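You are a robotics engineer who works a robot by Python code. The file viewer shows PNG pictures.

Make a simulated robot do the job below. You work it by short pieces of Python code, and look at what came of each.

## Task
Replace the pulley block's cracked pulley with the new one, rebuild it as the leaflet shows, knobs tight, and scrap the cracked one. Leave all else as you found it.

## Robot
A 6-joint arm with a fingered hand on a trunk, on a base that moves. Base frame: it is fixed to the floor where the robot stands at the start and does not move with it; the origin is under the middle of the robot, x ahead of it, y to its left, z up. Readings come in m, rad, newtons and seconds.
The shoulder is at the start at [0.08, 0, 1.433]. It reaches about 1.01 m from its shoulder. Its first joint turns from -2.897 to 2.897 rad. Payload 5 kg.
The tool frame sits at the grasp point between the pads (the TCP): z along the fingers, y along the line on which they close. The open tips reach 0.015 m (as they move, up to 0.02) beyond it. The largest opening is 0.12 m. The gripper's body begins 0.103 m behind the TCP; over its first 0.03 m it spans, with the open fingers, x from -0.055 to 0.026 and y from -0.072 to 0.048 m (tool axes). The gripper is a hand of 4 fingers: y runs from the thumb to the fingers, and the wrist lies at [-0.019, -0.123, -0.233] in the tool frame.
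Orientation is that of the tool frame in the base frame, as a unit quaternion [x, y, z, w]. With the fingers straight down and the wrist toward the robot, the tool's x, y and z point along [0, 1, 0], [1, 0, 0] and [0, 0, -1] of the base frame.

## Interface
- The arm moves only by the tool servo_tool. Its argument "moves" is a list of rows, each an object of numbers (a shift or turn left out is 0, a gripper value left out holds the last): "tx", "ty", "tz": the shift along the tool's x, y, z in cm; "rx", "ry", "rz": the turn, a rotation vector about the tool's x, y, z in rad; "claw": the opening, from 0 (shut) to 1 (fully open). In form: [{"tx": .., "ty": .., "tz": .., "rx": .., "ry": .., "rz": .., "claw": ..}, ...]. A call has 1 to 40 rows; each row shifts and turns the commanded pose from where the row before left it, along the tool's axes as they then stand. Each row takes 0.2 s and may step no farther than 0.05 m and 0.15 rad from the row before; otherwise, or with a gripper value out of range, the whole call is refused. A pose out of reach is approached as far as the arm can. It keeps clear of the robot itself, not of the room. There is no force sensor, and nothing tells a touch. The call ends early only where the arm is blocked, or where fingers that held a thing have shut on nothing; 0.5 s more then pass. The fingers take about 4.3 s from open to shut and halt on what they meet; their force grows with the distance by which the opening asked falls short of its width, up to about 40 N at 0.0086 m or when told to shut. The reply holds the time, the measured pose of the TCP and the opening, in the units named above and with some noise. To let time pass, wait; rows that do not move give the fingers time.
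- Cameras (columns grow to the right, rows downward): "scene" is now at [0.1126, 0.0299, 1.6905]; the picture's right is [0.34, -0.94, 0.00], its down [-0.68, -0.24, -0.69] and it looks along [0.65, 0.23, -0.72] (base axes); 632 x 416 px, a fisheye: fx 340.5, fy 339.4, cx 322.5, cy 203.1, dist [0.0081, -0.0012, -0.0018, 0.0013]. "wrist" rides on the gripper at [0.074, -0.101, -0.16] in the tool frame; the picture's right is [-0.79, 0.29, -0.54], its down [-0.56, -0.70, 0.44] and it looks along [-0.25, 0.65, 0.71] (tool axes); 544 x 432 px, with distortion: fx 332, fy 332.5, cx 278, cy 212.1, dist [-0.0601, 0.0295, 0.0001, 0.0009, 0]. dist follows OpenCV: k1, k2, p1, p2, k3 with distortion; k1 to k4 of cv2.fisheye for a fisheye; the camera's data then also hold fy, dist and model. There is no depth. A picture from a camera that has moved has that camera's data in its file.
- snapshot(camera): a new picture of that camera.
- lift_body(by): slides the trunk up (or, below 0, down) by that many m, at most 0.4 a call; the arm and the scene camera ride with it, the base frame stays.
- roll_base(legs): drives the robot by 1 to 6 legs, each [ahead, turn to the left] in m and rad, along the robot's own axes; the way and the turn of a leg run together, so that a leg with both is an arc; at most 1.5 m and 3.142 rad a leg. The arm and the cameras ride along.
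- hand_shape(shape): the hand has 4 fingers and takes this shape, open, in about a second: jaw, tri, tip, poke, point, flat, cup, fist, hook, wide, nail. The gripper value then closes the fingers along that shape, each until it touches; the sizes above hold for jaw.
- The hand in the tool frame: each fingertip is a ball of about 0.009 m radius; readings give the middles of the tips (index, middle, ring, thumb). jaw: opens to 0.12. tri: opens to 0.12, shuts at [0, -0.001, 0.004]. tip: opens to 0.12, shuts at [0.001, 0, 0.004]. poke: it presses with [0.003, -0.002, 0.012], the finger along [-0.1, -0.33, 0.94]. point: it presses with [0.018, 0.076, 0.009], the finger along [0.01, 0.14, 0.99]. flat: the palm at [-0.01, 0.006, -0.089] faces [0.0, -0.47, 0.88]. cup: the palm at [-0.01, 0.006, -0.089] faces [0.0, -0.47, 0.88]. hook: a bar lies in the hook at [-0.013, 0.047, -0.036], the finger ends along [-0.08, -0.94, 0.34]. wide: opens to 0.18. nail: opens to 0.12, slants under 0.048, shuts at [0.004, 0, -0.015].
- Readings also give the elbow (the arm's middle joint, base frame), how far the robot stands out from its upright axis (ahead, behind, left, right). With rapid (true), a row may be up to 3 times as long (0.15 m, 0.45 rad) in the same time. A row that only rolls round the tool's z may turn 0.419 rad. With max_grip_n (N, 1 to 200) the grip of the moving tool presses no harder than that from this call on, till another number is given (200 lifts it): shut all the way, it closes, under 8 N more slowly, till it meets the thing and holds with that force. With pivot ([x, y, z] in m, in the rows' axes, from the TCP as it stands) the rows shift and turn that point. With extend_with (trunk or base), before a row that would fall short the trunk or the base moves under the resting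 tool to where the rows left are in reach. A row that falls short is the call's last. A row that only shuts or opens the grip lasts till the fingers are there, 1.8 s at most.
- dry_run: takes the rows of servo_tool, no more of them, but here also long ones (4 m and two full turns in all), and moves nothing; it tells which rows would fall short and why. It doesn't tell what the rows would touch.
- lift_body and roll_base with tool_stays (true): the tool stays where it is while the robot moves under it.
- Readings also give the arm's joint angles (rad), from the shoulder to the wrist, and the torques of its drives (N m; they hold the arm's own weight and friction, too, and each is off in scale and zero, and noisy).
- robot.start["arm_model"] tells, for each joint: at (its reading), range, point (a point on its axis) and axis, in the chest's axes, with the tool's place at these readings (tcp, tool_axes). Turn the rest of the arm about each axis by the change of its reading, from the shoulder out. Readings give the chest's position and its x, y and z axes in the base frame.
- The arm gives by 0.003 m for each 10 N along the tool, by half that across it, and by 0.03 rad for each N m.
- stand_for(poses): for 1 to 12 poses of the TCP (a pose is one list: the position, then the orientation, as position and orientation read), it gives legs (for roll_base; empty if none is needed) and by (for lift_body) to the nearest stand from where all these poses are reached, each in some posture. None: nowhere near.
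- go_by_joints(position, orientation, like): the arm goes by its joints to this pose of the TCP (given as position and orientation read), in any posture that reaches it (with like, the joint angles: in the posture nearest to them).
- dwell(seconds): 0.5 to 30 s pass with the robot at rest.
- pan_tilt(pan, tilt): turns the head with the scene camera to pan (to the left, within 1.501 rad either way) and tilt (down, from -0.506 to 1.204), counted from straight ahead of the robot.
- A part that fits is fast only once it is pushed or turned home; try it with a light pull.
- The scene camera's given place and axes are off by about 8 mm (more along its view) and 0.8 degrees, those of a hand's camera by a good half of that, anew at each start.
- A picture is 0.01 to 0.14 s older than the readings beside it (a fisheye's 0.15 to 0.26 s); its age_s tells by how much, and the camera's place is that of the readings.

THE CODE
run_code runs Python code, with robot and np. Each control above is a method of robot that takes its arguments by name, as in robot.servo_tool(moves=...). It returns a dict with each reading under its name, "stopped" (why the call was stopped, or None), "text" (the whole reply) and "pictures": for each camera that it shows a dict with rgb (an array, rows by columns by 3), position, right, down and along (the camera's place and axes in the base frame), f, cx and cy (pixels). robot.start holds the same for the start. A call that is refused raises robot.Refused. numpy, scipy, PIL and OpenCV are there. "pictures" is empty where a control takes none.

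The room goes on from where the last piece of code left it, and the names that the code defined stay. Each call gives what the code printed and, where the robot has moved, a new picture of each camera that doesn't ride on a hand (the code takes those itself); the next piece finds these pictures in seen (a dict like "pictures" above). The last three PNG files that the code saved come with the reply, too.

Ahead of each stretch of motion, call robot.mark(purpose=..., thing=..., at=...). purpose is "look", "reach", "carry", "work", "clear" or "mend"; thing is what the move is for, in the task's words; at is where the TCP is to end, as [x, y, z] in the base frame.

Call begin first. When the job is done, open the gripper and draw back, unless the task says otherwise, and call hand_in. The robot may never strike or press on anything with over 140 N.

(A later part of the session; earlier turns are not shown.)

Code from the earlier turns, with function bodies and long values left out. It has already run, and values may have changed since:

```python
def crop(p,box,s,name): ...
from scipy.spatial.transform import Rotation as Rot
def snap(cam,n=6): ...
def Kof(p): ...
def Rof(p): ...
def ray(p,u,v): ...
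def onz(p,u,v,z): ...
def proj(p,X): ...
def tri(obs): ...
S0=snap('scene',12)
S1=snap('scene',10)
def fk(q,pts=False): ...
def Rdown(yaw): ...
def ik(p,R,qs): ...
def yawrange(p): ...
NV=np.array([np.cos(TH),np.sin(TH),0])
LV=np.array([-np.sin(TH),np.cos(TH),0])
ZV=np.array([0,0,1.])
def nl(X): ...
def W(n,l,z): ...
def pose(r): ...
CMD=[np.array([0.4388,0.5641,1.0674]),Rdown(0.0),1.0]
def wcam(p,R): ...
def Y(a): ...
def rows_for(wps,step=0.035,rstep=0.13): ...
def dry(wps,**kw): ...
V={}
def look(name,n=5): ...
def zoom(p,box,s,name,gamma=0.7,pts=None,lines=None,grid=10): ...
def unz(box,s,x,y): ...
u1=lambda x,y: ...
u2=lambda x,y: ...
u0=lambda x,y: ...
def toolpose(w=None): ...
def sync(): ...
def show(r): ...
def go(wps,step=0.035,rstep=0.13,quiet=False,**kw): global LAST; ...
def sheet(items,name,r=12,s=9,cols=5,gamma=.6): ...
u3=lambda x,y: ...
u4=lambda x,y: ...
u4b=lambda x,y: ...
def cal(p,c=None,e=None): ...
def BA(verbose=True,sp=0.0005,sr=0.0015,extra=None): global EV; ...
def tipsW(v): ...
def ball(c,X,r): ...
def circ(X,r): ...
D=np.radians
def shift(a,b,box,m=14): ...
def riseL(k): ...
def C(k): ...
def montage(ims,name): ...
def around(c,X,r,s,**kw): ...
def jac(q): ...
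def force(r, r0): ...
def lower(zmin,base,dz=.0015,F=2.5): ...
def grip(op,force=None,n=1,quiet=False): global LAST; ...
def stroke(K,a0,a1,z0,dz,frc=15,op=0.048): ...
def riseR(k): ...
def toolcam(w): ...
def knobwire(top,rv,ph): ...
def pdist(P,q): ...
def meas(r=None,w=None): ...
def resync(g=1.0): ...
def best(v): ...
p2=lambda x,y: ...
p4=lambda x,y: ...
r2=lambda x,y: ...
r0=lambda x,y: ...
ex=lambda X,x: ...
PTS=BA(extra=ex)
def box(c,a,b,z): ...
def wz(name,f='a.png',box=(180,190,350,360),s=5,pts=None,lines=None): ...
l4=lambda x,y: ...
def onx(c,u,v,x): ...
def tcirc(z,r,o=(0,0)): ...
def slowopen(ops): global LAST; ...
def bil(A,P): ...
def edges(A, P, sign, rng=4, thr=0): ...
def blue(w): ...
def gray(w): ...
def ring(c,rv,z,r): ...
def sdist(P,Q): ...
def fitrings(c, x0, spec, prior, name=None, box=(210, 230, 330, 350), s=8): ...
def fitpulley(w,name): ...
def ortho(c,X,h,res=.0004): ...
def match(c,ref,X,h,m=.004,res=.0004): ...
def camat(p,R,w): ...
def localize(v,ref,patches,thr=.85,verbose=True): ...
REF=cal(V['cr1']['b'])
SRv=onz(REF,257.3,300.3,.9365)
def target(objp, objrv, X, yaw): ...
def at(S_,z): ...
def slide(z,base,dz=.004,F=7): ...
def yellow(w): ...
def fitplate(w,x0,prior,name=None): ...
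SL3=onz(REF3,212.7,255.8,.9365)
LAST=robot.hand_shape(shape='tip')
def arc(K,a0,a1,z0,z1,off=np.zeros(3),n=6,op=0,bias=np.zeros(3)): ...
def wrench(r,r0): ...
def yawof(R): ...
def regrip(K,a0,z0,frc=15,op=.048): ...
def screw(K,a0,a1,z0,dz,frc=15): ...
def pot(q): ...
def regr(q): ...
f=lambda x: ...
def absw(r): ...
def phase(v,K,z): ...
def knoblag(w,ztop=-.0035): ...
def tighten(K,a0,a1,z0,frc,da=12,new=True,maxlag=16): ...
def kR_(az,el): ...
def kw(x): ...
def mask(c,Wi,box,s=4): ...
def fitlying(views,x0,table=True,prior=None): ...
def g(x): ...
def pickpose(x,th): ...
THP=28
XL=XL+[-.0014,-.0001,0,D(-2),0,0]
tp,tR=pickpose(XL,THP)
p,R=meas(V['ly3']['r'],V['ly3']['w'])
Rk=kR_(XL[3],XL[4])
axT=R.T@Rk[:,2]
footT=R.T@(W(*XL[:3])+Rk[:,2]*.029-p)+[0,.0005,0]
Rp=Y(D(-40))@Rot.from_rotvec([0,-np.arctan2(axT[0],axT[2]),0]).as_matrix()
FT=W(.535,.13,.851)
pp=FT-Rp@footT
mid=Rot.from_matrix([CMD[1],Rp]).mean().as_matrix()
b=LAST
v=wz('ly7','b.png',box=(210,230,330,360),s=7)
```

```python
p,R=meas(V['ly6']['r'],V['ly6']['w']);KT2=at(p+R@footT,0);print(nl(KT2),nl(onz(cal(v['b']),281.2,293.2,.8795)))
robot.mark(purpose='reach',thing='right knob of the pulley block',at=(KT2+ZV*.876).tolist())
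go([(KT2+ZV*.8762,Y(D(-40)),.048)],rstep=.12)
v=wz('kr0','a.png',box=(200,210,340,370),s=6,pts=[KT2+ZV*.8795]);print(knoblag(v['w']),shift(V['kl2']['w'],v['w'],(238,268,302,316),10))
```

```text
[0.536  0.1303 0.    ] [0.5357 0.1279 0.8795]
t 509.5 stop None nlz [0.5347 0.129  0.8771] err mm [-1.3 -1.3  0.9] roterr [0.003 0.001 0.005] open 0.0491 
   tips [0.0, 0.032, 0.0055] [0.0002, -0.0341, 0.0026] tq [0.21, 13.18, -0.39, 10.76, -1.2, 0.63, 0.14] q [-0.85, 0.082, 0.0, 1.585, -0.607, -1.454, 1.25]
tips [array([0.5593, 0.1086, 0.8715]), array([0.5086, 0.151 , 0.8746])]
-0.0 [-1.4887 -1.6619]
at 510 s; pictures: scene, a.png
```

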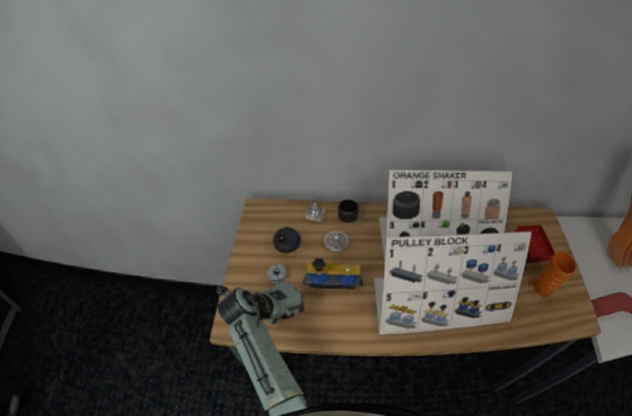

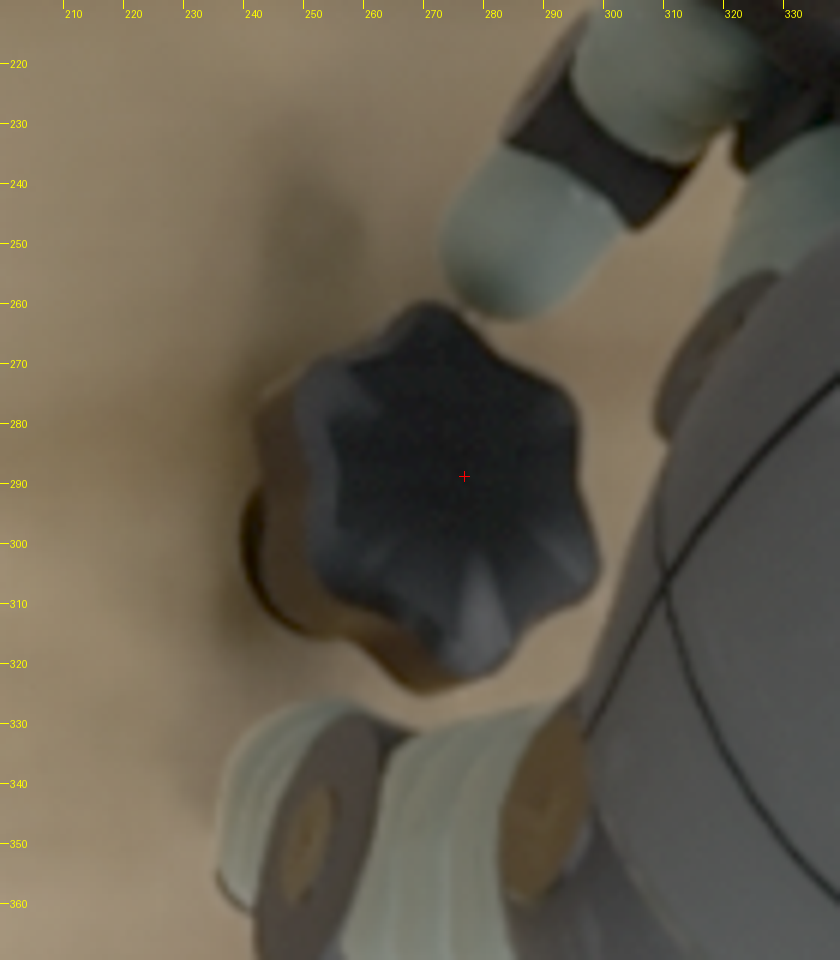

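```python
grip(0,12);assert .026<LAST['opening']<.034
v=wz('kr1','b.png',box=(200,210,340,370),s=6);zk=(meas()[0][2]+meas(V['kr0']['r'],V['kr0']['w'])[0][2])/2-.8795;print(zk)
KRs=W(.6612,-.0483,0)
robot.mark(purpose='carry',thing='right knob of the pulley block',at=(KRs+ZV*.958).tolist())
go([(KT2+ZV*.895,None,0,.01),(W(.55,.10,.94),Y(D(-35)),0),(W(.60,-.01,.975),Y(D(-18)),0),(KRs+W(-.012,.004,.98),Y(D(-11)),0),(KRs+ZV*.974,Y(D(-10)),0),(KRs+ZV*.968,None,0,.006)],rstep=.14)
v=wz('kr2','a.png',box=(20,180,330,400),s=3.5)
PAT5=[(W(.642,.075,.875),.008),(W(.637,.055,.86),.008),(at(SL3,.889)-NV*.028,.007),(at(SL3,.889)-NV*.02+LV*.02,.007),(W(.82,-.012,.853),.025),(W(.637,-.02,.865),.008)]
PAT5=PAT5[:5]
tc=toolcam(v['w']);s0=shift(V['kl4']['w'],v['w'],(236,262,262,308));s1=shift(V['kl4']['w'],v['w'],(283,266,302,308));print(s0,s1,shift(V['kl3']['w'],V['kr1']['w'],(238,262,302,308)),shift(V['kr1']['w'],v['w'],(262,255,302,308)))
px=np.array([278.3,289.5])+shift(V['kl3']['w'],V['kr1']['w'],(238,262,302,308))
for k in ['gR1278','gR1398','gR678']:
    RF=cal(best(V[k]));sh=shift(v['w'],V[k]['w'],(246,268,275,305));sh2=shift(v['w'],V[k]['w'],(283,266,300,300));zt_=.9557+int(k[2:])/360*.0014
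    AXk=onz(RF,*(px+(sh+sh2)/2),zt_);p,R=localize(v,RF,PAT5);kt=onz(tc,*px,zk);kb=kt+[0,0,.0285]
    print(k,sh,sh2,nl(AXk),kt,'off',np.round(nl(p+R@kb-at(AXk,.9365))*1e3,2))
p,R=localize(v,REF,PAT5);print('by stud',np.round(nl(p+R@kb-SRv)*1e3,2))
zoom(camat(p,R,v['w']),(220,250,310,330),11,'c.png',.5,lines=[circ(at(SRv,.9265),.0045),circ(at(SRv,.9365),.0045),circ(p+R@kb,.01),circ(p+R@kb,.0045)]+[p+w_@R.T for w_ in knobwire(kt,[0,0,0],0)[:2]])
```

```text
t 511.2 stop None nlz [0.5356 0.1302 0.8773] err mm [-0.3 -0.1  1.1] roterr [-0.     0.     0.005] open 0.0321 
   tips [0.001, 0.0231, 0.005] [0.0005, -0.0263, 0.0037] tq [0.68, 12.96, 0.38, 11.03, -1.18, 0.71, 0.05] q [-0.852, 0.084, 0.0, 1.585, -0.609, -1.457, 1.25]
tips [array([0.554 , 0.1162, 0.8723]), array([0.5157, 0.1474, 0.8736])]
-0.0030938525995171107
t 514.0 stop None nlz [ 0.6619 -0.0491  0.9675] err mm [ 0.7 -0.8 -0.5] roterr [0.001 0.009 0.003] open 0.0311 
   tips [0.001, 0.0231, 0.005] [0.0005, -0.0263, 0.0037] tq [0.09, 17.27, 0.49, 11.41, -0.08, 1.45, 0.08] q [-0.25, 0.227, 0.0, 1.667, -0.077, -1.26, 0.122]
tips [array([ 0.6848, -0.0521,  0.9623]), array([ 0.6361, -0.0441,  0.964 ])]
[-0.4369  2.3434] [-0.3761  3.9617] [-1.1893  1.1459] [0.4576 0.5555]
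 loc [0.99, 0.97, 0.94, 0.97, 0.95] corr mm [-0.11 -0.01  0.28] res px 1.33
gR1278 [ 5.7193 -4.5334] [ 5.252  -6.1992] [ 0.6609 -0.0481  0.9607] [-0.     -0.0011 -0.0031] off [-0.21 -0.22  5.25]
 loc [0.99, 0.97, 0.94, 0.97, 0.96] corr mm [ 0.   -0.46  0.19] res px 1.82
gR1398 [ 6.9762 -4.3743] [ 6.9644 -6.3615] [ 0.6613 -0.0487  0.9611] [-0.     -0.0011 -0.0031] off [-0.52 -0.14  5.16]
 loc [0.98, 0.97, 0.95, 0.97, 0.96] corr mm [-0.12 -0.06  0.16] res px 1.36
gR678 [ 4.0454 -3.5819] [ 3.64   -3.9273] [ 0.6614 -0.0491  0.9583] [-0.     -0.0011 -0.0031] off [-0.72  0.68  5.13]
 loc [0.96, 0.97, 0.92, 0.96, 0.95] corr mm [-0.66  0.71 -0.61] res px 1.47
by stud [-0.06  0.7   4.36]
at 514 s; pictures: scene, b.png, a.png, c.png
```

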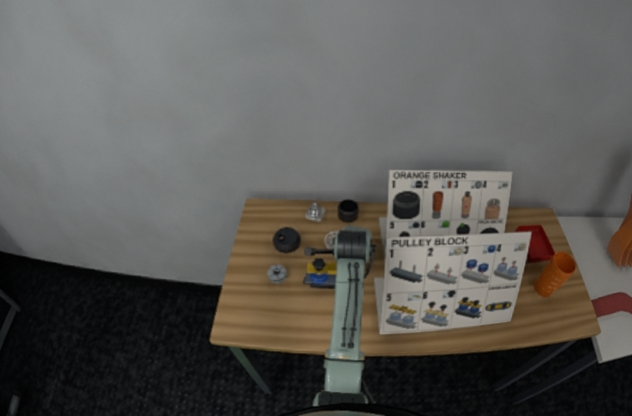

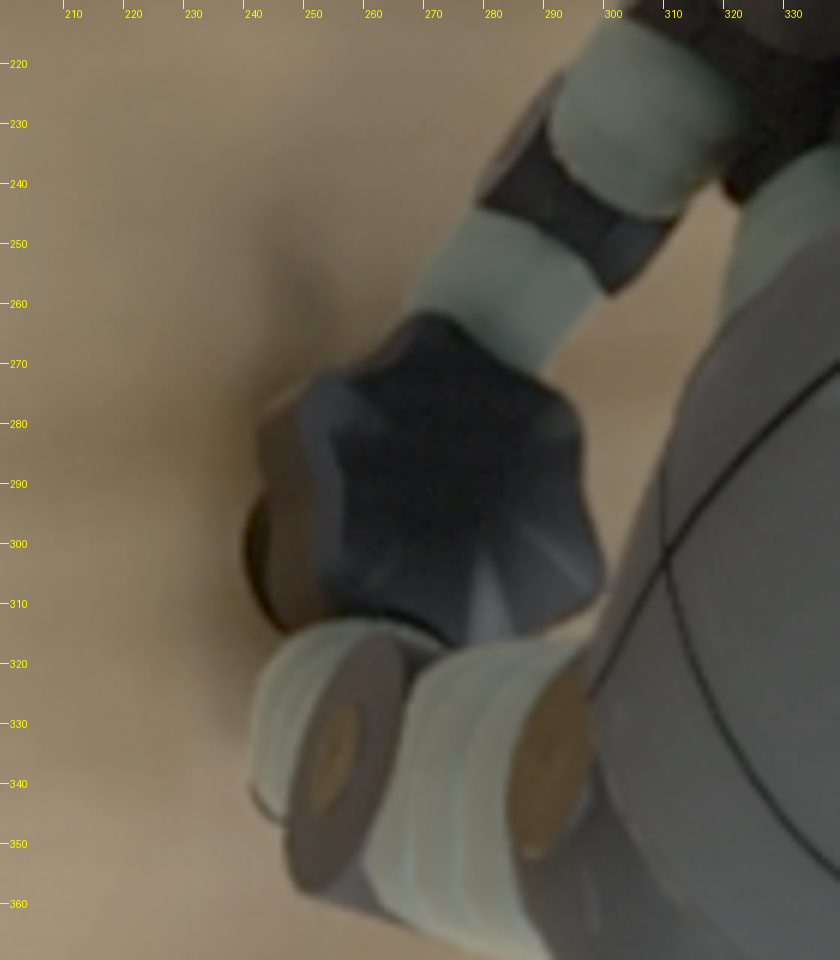

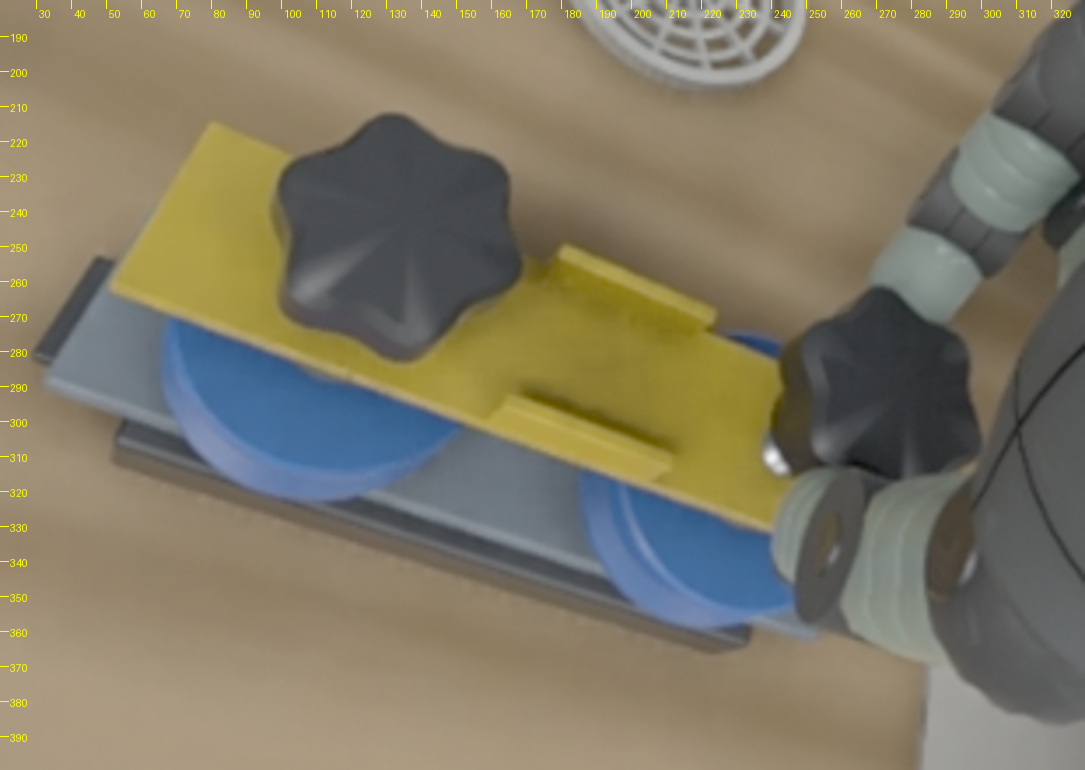

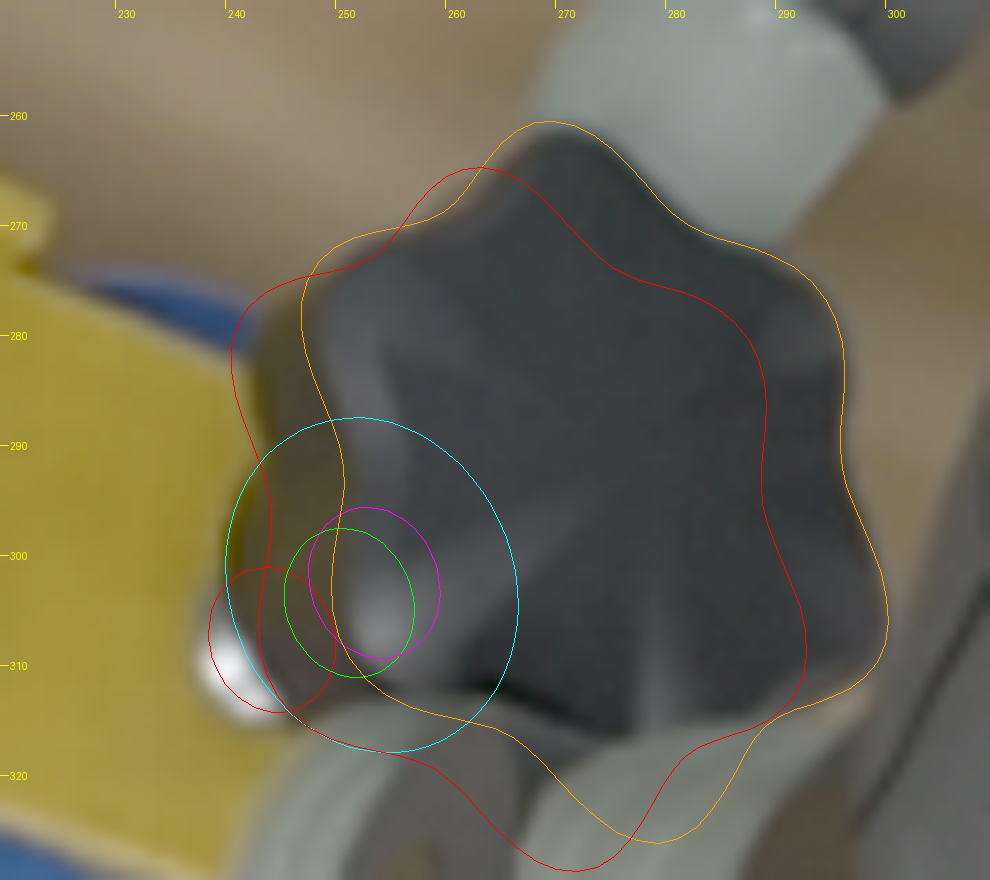

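```python
REF5=cal(best(V['gR1278']));AXR=W(.6610,-.0483,0)
base=[LAST]
go([(CMD[0]+W(.0002,-.0002,-.0035),None,0)],step=.002,quiet=True);base.append(LAST)
v=wz('kr3','a.png',box=(200,240,320,360),s=7);p,R=localize(v,REF5,PAT5);d=p+R@kb-at(AXR,.9365);print('off',np.round(nl(d)*1e3,2))
go([(CMD[0]-np.array([d[0]*.7,d[1]*.7,.0025]),None,0)],step=.002,quiet=True);print(force(LAST,base))
hit=slide(.953,base,.002,3)
v=wz('kr4','b.png',box=(200,240,320,360),s=7);p,R=localize(v,REF5,PAT5);print(hit,'knob foot',nl(p+R@kb),shift(V['kr2']['w'],v['w'],(246,268,275,305)))
```

```text
tips [array([ 0.6847, -0.0519,  0.9591]), array([ 0.636 , -0.0438,  0.9607])]
 loc [0.99, 0.97, 0.94, 0.97, 0.96] corr mm [0.53 0.62 0.42] res px 1.6
off [0.24 0.05 2.15]
[ 0.2132  0.1159 -0.4828]
0.96 [ 0.6611 -0.0488  0.9602] F [-0.1  0.5  1.7] 0.031
0.958 [ 0.661  -0.0488  0.9598] F [ 1.1  0.2 -3.6] 0.0311
tips [array([ 0.6844, -0.0527,  0.9546]), array([ 0.6357, -0.0438,  0.9551])]
 loc [0.99, 0.97, 0.96, 0.98, 0.96] corr mm [0.37 0.12 0.33] res px 1.52
True knob foot [ 0.6607 -0.0485  0.9341] [ 0.1547 -0.0666]
at 516 s; pictures: scene, a.png, b.png
```

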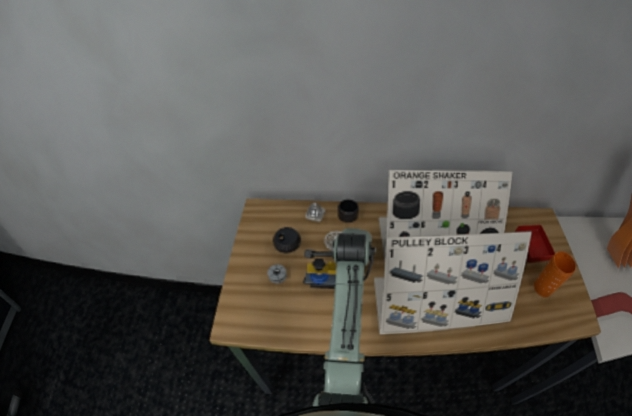

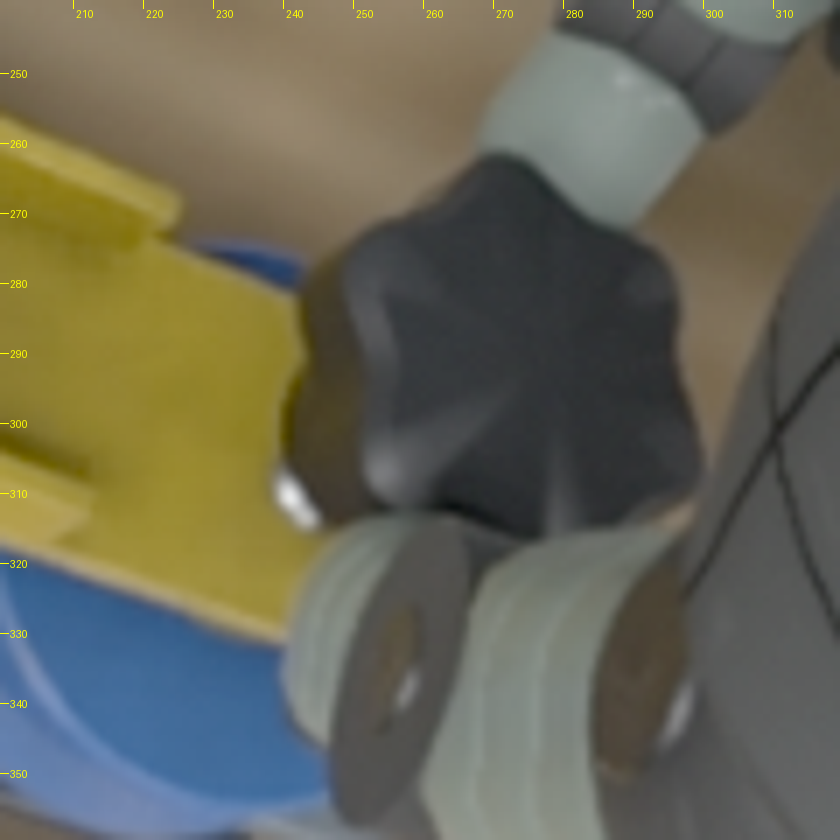

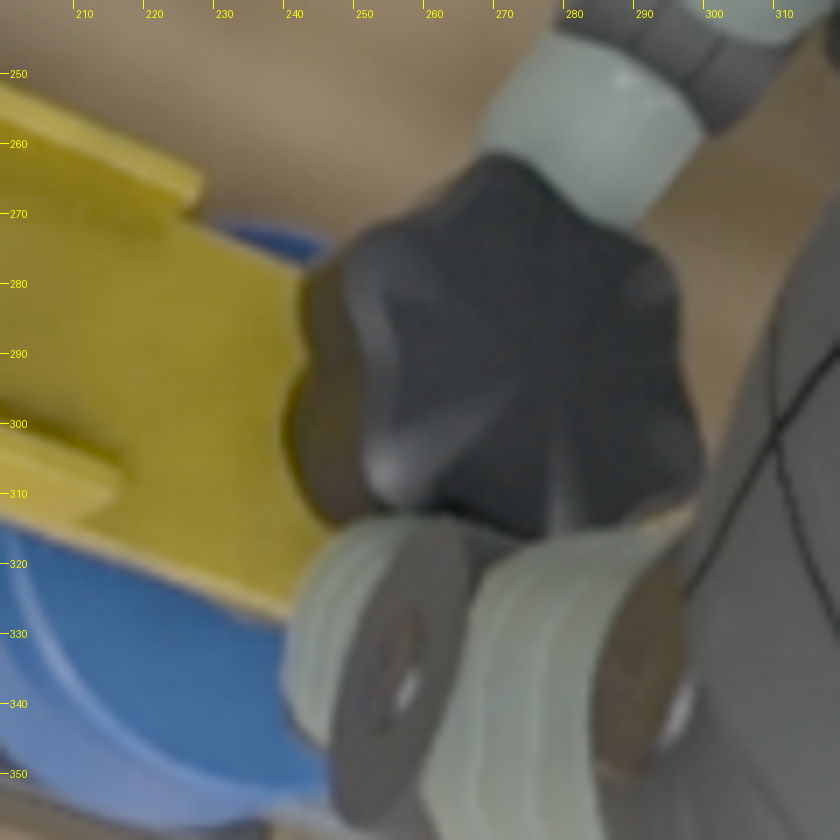

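```python
KRc=at(CMD[0]+CMD[1]@kt,0);print(nl(KRc))
robot.mark(purpose='work',thing='right knob of the pulley block',at=(KRc+ZV*.952).tolist())
go([(at(CMD[0],.9568),None,0)]+arc(KRc,-10,-130,.9565,.956,kt,n=4,bias=W(.0008,.0005,0)),rstep=.14);b=LAST;print(absw(b).round(2))
v=wz('kr5','a.png',box=(180,210,340,370),s=5)
go([(CMD[0]+ZV*.0055,None,0)],step=.003);print(absw(LAST).round(2))
v=wz('kr6','b.png',box=(180,210,340,370),s=5)
```

```text
[ 0.6601 -0.0484  0.    ]
t 520.2 stop None nlz [ 0.6616 -0.0478  0.9577] err mm [1.4 0.9 1.7] roterr [-0.004  0.004  0.001] open 0.0324 
   tips [0.0012, 0.0242, 0.005] [-0.0006, -0.0249, 0.0027] tq [-0.39, 22.22, 0.63, 7.85, 0.29, -0.09, -0.05] q [-0.426, 0.812, 0.0, 0.648, -0.457, -1.936, 2.335]
[ 1.06  1.81 -7.59 -0.07  0.1 ]
tips [array([ 0.647 , -0.0672,  0.9528]), array([ 0.6771, -0.0284,  0.9548])]
t 521.0 stop None nlz [ 0.6589 -0.0472  0.959 ] err mm [-1.4  1.5 -2.5] roterr [-0.001  0.009  0.002] open 0.032 
   tips [0.0012, 0.0242, 0.005] [0.0002, -0.0245, 0.0031] tq [-0.92, 27.12, 0.82, 9.79, -1.07, -1.51, 0.09] q [-0.426, 0.805, 0.0, 0.67, -0.457, -1.948, 2.323]
[-1.45  1.36  3.78  0.01  0.1 ]
tips [array([ 0.6442, -0.0666,  0.9541]), array([ 0.6747, -0.0286,  0.9557])]
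at 521 s; pictures: scene, a.png, b.png
```

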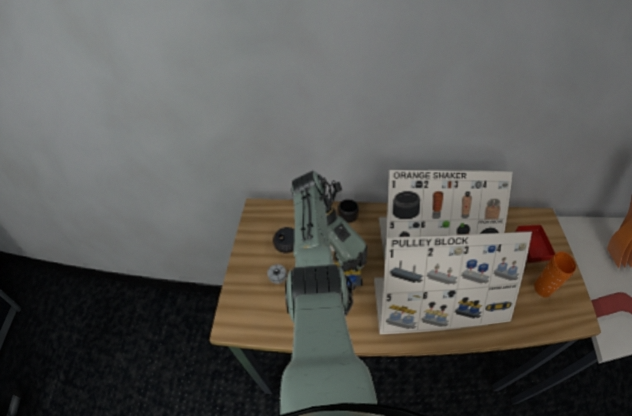

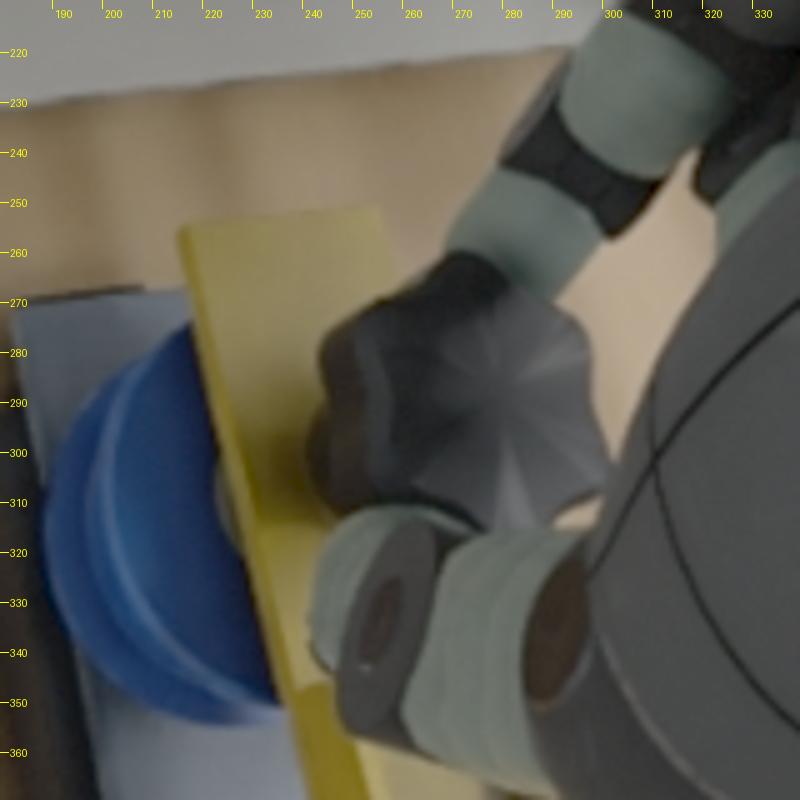

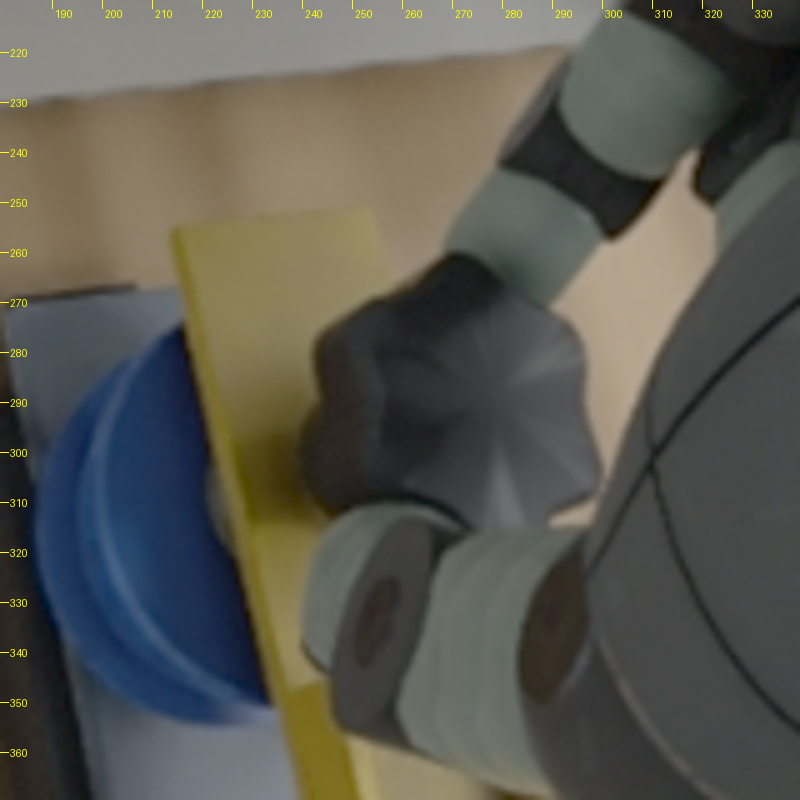

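```python
KRs=W(.6609,-.0482,0);inR=120
for i in range(5):
    r,f=screw(KRs,-10,-130,.9574-inR/360*.0014,-.0006);inR+=120
    v=look('sR%d'%inR,3);lag=knoblag(v['w']);print(inR,round(lag,1),absw(r).round(2))
    if lag>10 or r['opening']>.034:break
zoom(v['w'],(180,210,340,370),5,'a.png',.55)
```

```text
resync [ 0.2  0.2 -0.8] [-0.0008  0.0065  0.0017]
grip [ 0.6632 -0.0491  0.9566] 0.0287 end [ 0.6609 -0.0507  0.9558] 0.0292 W [ 2.22  4.96  2.83 -0.06] yaw -130.1 tipx 0.0005 0.0005
240 -2.0 [ 2.45  4.63  1.83 -0.07  0.1 ]
resync [ 0.5  1.5 -0.8] [ 0.0032 -0.0019  0.0033]
grip [ 0.6604 -0.0485  0.9545] 0.0314 end [ 0.661  -0.0494  0.9564] 0.0289 W [ 2.61  0.37  2.92 -0.02] yaw -130.03 tipx 0.0004 -0.0005
360 -1.6 [ 3.09  0.01  2.54 -0.06  0.1 ]
resync [ 0.3 -0.3  1.2] [-0.0007 -0.0014  0.0028]
grip [ 0.661  -0.0488  0.9563] 0.0314 end [ 0.6607 -0.0486  0.9563] 0.03 W [ 3.05  1.39  2.31 -0.15] yaw -130.33 tipx 0.0015 0.0001
480 1.0 [ 2.94  1.29  2.02 -0.09  0.1 ]
resync [ 1.1 -0.5  1.8] [ 0.0057 -0.0007 -0.0026]
grip [ 0.6617 -0.0492  0.9576] 0.0274 end [ 0.6608 -0.0501  0.956 ] 0.0271 W [ 0.    3.31 -0.39  0.01] yaw -130.2 tipx 0.0008 -0.0004
600 1.3 [-0.02  3.59 -1.2  -0.02  0.1 ]
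resync [-0.6  0.3  2.2] [0.0008 0.0022 0.0008]
grip [ 0.6609 -0.0487  0.9552] 0.0288 end [ 0.6609 -0.048   0.9545] 0.0269 W [-0.07  2.98 -0.85 -0.06] yaw -130.34 tipx 0.0008 0.0003
720 0.9 [ 0.06  3.04 -0.98 -0.03  0.1 ]
at 574 s; pictures: scene, a.png
```

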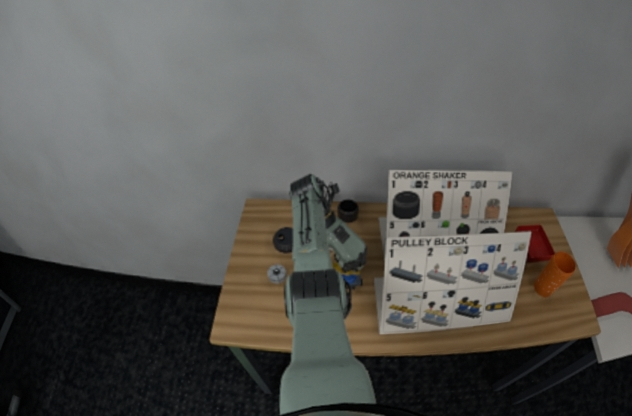

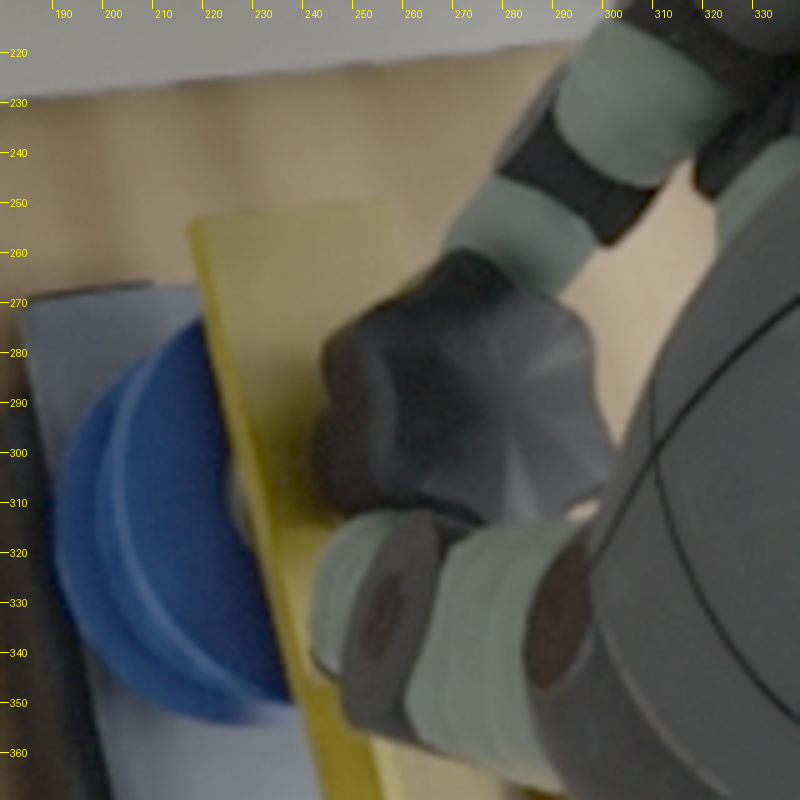

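```python
KRs=W(.6608,-.0486,0)
for i in range(6):
    r,f=screw(KRs,-10,-130,.9574-inR/360*.0014,-.0005,frc=15 if inR<1320 else 30);inR+=120
    v=look('sR%d'%inR,3);lag=knoblag(v['w']);print(inR,round(lag,1),absw(r).round(2))
    if lag>10 or r['opening']>.034:break
v=wz('tR0','a.png',box=(180,210,340,370),s=5,pts=[PTS['kR']])
```

```text
resync [-0.5 -0.5  0.2] [-0.0071  0.0001 -0.0019]
grip [ 0.6613 -0.0492  0.9557] 0.0278 end [ 0.66   -0.0496  0.9538] 0.0283 W [ 1.72  0.9  -0.19 -0.08] yaw -129.92 tipx 0.0011 -0.0001
840 1.6 [ 1.85  1.2  -0.05 -0.03  0.1 ]
resync [ 0.8 -0.   0.3] [-0.0026 -0.0005  0.0037]
grip [ 0.6609 -0.0477  0.9554] 0.0309 end [ 0.6613 -0.0494  0.954 ] 0.0299 W [-0.13  2.73  0.05 -0.3 ] yaw -130.25 tipx 0.0009 0.0008
960 2.4 [ 0.4   2.42 -0.93 -0.23  0.1 ]
resync [-0.1  0.4  0.6] [ 0.0028  0.0059 -0.0014]
grip [ 0.6619 -0.048   0.9554] 0.0296 end [ 0.6606 -0.0492  0.9551] 0.029 W [ 2.62  1.33 -2.12 -0.17] yaw -130.45 tipx 0.0008 0.0021
1080 2.7 [ 2.67  1.63 -1.56 -0.17  0.1 ]
resync [-0.2 -0.1  1.8] [ 0.0038 -0.0006 -0.0027]
grip [ 0.6614 -0.0503  0.952 ] 0.0309 end [ 0.6605 -0.0486  0.9528] 0.0302 W [ 2.48  0.95  0.89 -0.11] yaw -130.13 tipx 0.001 0.0007
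1200 1.2 [ 2.39  0.39  0.68 -0.13  0.1 ]
resync [-0.5  0.2  0.7] [ 0.0011 -0.0019  0.0008]
grip [ 0.6606 -0.0493  0.9524] 0.031 end [ 0.6593 -0.048   0.953 ] 0.0286 W [ 2.95  1.18  2.38 -0.31] yaw -130.09 tipx 0.0007 0.0009
1320 3.5 [ 2.55  0.82  2.04 -0.21  0.1 ]
resync [-0.6  0.8  1.4] [-0.0033  0.002  -0.0002]
grip [ 0.6603 -0.0493  0.9538] 0.0287 end [ 0.6622 -0.0493  0.9528] 0.0278 W [-1.84 -0.11 -2.3  -0.23] yaw -129.67 tipx 0.0024 -0.0038
1440 11.7 [-1.88  0.28 -1.81 -0.22  0.1 ]
tips [array([ 0.6481, -0.0695,  0.9485]), array([ 0.6738, -0.0287,  0.9504])]
at 639 s; pictures: scene, a.png
```

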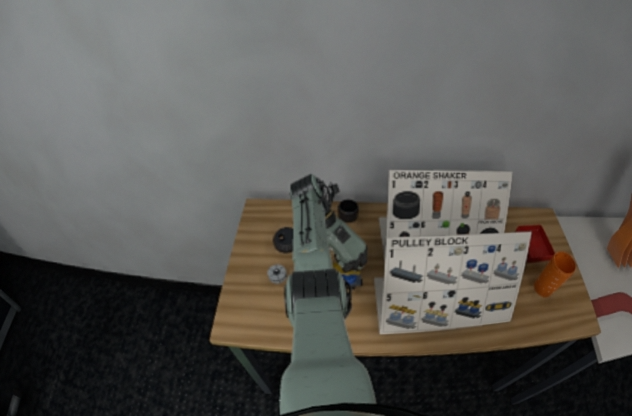

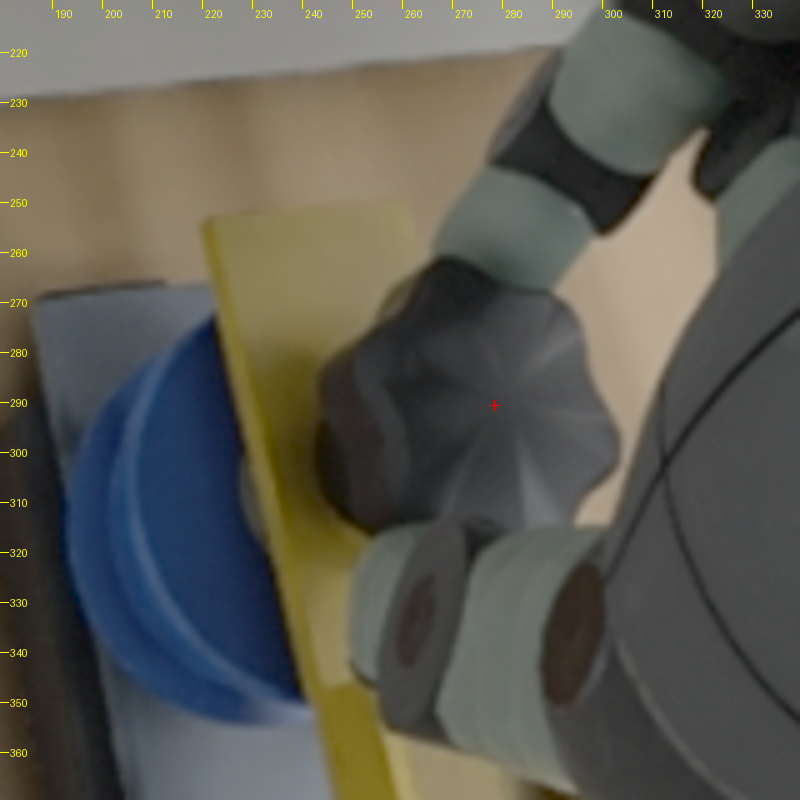

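```python
a0=-130+lag
a,hit=tighten(KRs,a0,a0-32,.9518,40,da=16,maxlag=23)
if not hit: a,hit=tighten(KRs,a,a-21,.9518,40,da=7,new=False,maxlag=23)
v=wz('tR1','a.png',box=(180,210,340,370),s=5,pts=[PTS['kR']]);print(hit)
```

```text
resync [ 0.2 -0.6  0.9] [-0.0043  0.0008  0.0028]
start lag 0.3 [ 0.65  0.2  -0.15  0.02  0.1 ]
-134.3 lag 14.3 knob moved 2.0 W [-3.5   2.41 -0.55 -0.43  0.1 ] open 0.0256 tipx 0.0017 -0.006 z 0.9525
STOPPED clock: 645.5
position: [0.6458, 0.1488, 0.9537]
orientation: [0.948, -0.319, 0.002, 0.001]
opening: 0.0252
shape: tip
fingertips: [[0.0017, 0.023, 0.0055], [-0.0108, -0.0033, -0.0695], [-0.0324, -0.0053, -0.078], [-0.0045, -0.0245, 0.0031]]
joint angles: [-0.393, 1.016, 0.0, 0.222, -0.319, -1.799, 2.632]
joint torques: [-0.67, 25.45, 0.34, 6.66, 0.49, -3.19, 0.24]
elbow: [0.4173, 0.1388, 1.3352]
out of reach, approached as far as the arm can: row 3 (row 3: the arm is stretched; short by 0.002 m and 0.07 rad)
joints allow a turn about the tool's z of: [0.0, -4.538]
trunk travel left (down, up): [-0.797, 0.043]
robot x, y, heading: [0.002, 0.0005, -0.002]
stands out: [0.795, 0.296, 0.338, 0.338]
chest position: [0.0028, -0.0002, 1.5168]
chest axes: [[1.0, 0.0, -0.0015], [0.0, 1.0, -0.0001], [0.0015, 0.0001, 1.0]]
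head pan, tilt: [0.344, 0.805]
t 645.5 stop None nlz [ 0.6618 -0.049   0.9527] err mm [ 1.  -0.4  0.9] roterr [-0.002 -0.002  0.102] open 0.0252 
   tips [0.0017, 0.023, 0.0055] [-0.0045, -0.0245, 0.0031] tq [-0.67, 25.45, 0.34, 6.66, 0.49, -3.19, 0.24] q [-0.393, 1.016, 0.0, 0.222, -0.319, -1.799, 2.632]
Traceback (most recent call last):
  File "code100", line 3, in <module>
    a,hit=tighten(KRs,a0,a0-32,.9518,40,da=16,maxlag=23)
          ~~~~~~~^^^^^^^^^^^^^^^^^^^^^^^^^^^^^^^^^^^^^^^
  File "code86", line 17, in tighten
    a2=max(a-da,a1);r=go(arc(K,a,a2,z0,z0,n=1),rstep=.11,quiet=True);a=a2
                      ~~^^^^^^^^^^^^^^^^^^^^^^^^^^^^^^^^^^^^^^^^^^^^
  File "code15", line 20, in go
    raise RuntimeError('stopped')
RuntimeError: stopped
at 646 s; pictures: scene
```

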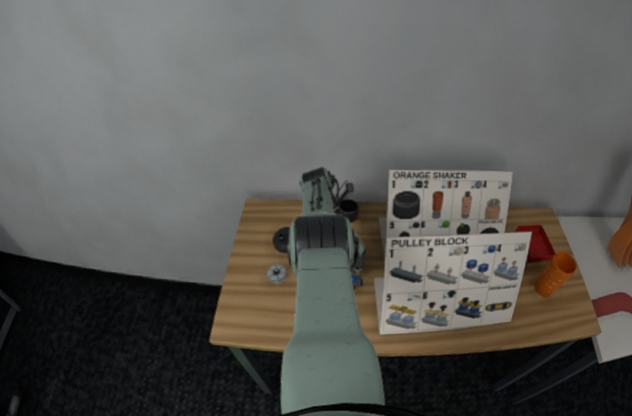

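```python
lag=knoblag(snap('wrist',3));ya=yawof(meas()[1]);print(ya,lag,'knob in',1440+(-130-(ya+lag)))
a0=ya+lag+60
a,hit=tighten(KRs,a0,a0-24,.9518,40,da=24,maxlag=23)
if not hit: a,hit=tighten(KRs,a,a-18,.9518,40,da=6,new=False,maxlag=23)
v=wz('tR1','a.png',box=(180,210,340,370),s=5,pts=[PTS['kR']]);print(hit,'knob in',1500+(-130-(a+knoblag(v['w']))))
```

```text
-144.3922176376336 11.737591402281945 knob in 1442.6546262353518
resync [-3.   0.1  1.8] [ 0.0017  0.0016 -0.0138]
start lag -0.3 [-0.12 -0.59  0.81 -0.02  0.1 ]
-96.7 lag 24.1 knob moved -0.4 W [-8.71 -1.36  3.12 -0.6   0.1 ] open 0.0262 tipx 0.003 -0.0099 z 0.9527
tips [array([ 0.6631, -0.0718,  0.948 ]), array([ 0.6551, -0.0258,  0.9499])]
True knob in 1442.0675131822447
at 653 s; pictures: scene, a.png
```

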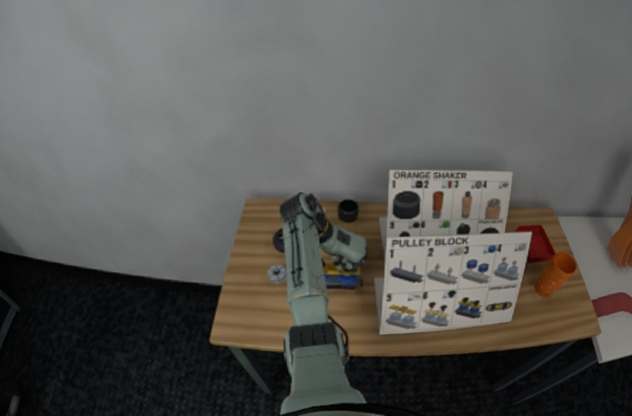

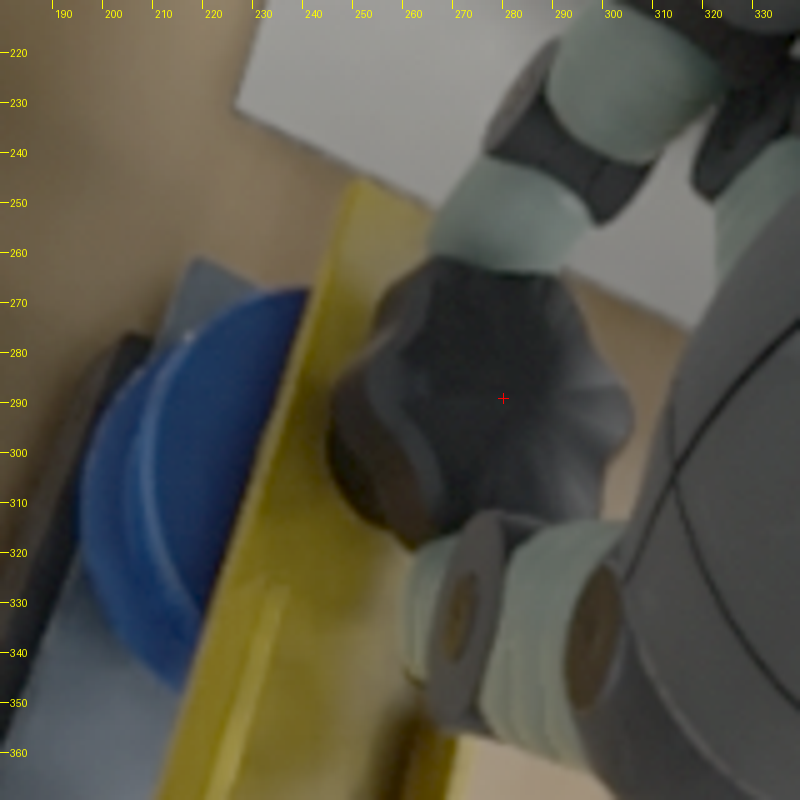

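```python
import inspect
crop(S0,(0,0,632,416),2,'a.png');crop(S1,(0,0,632,416),2,'b.png')
c=snap('scene',6);crop(c,(0,0,632,416),2,'c.png')
```

```text
at 653 s; pictures: a.png, b.png, c.png
```

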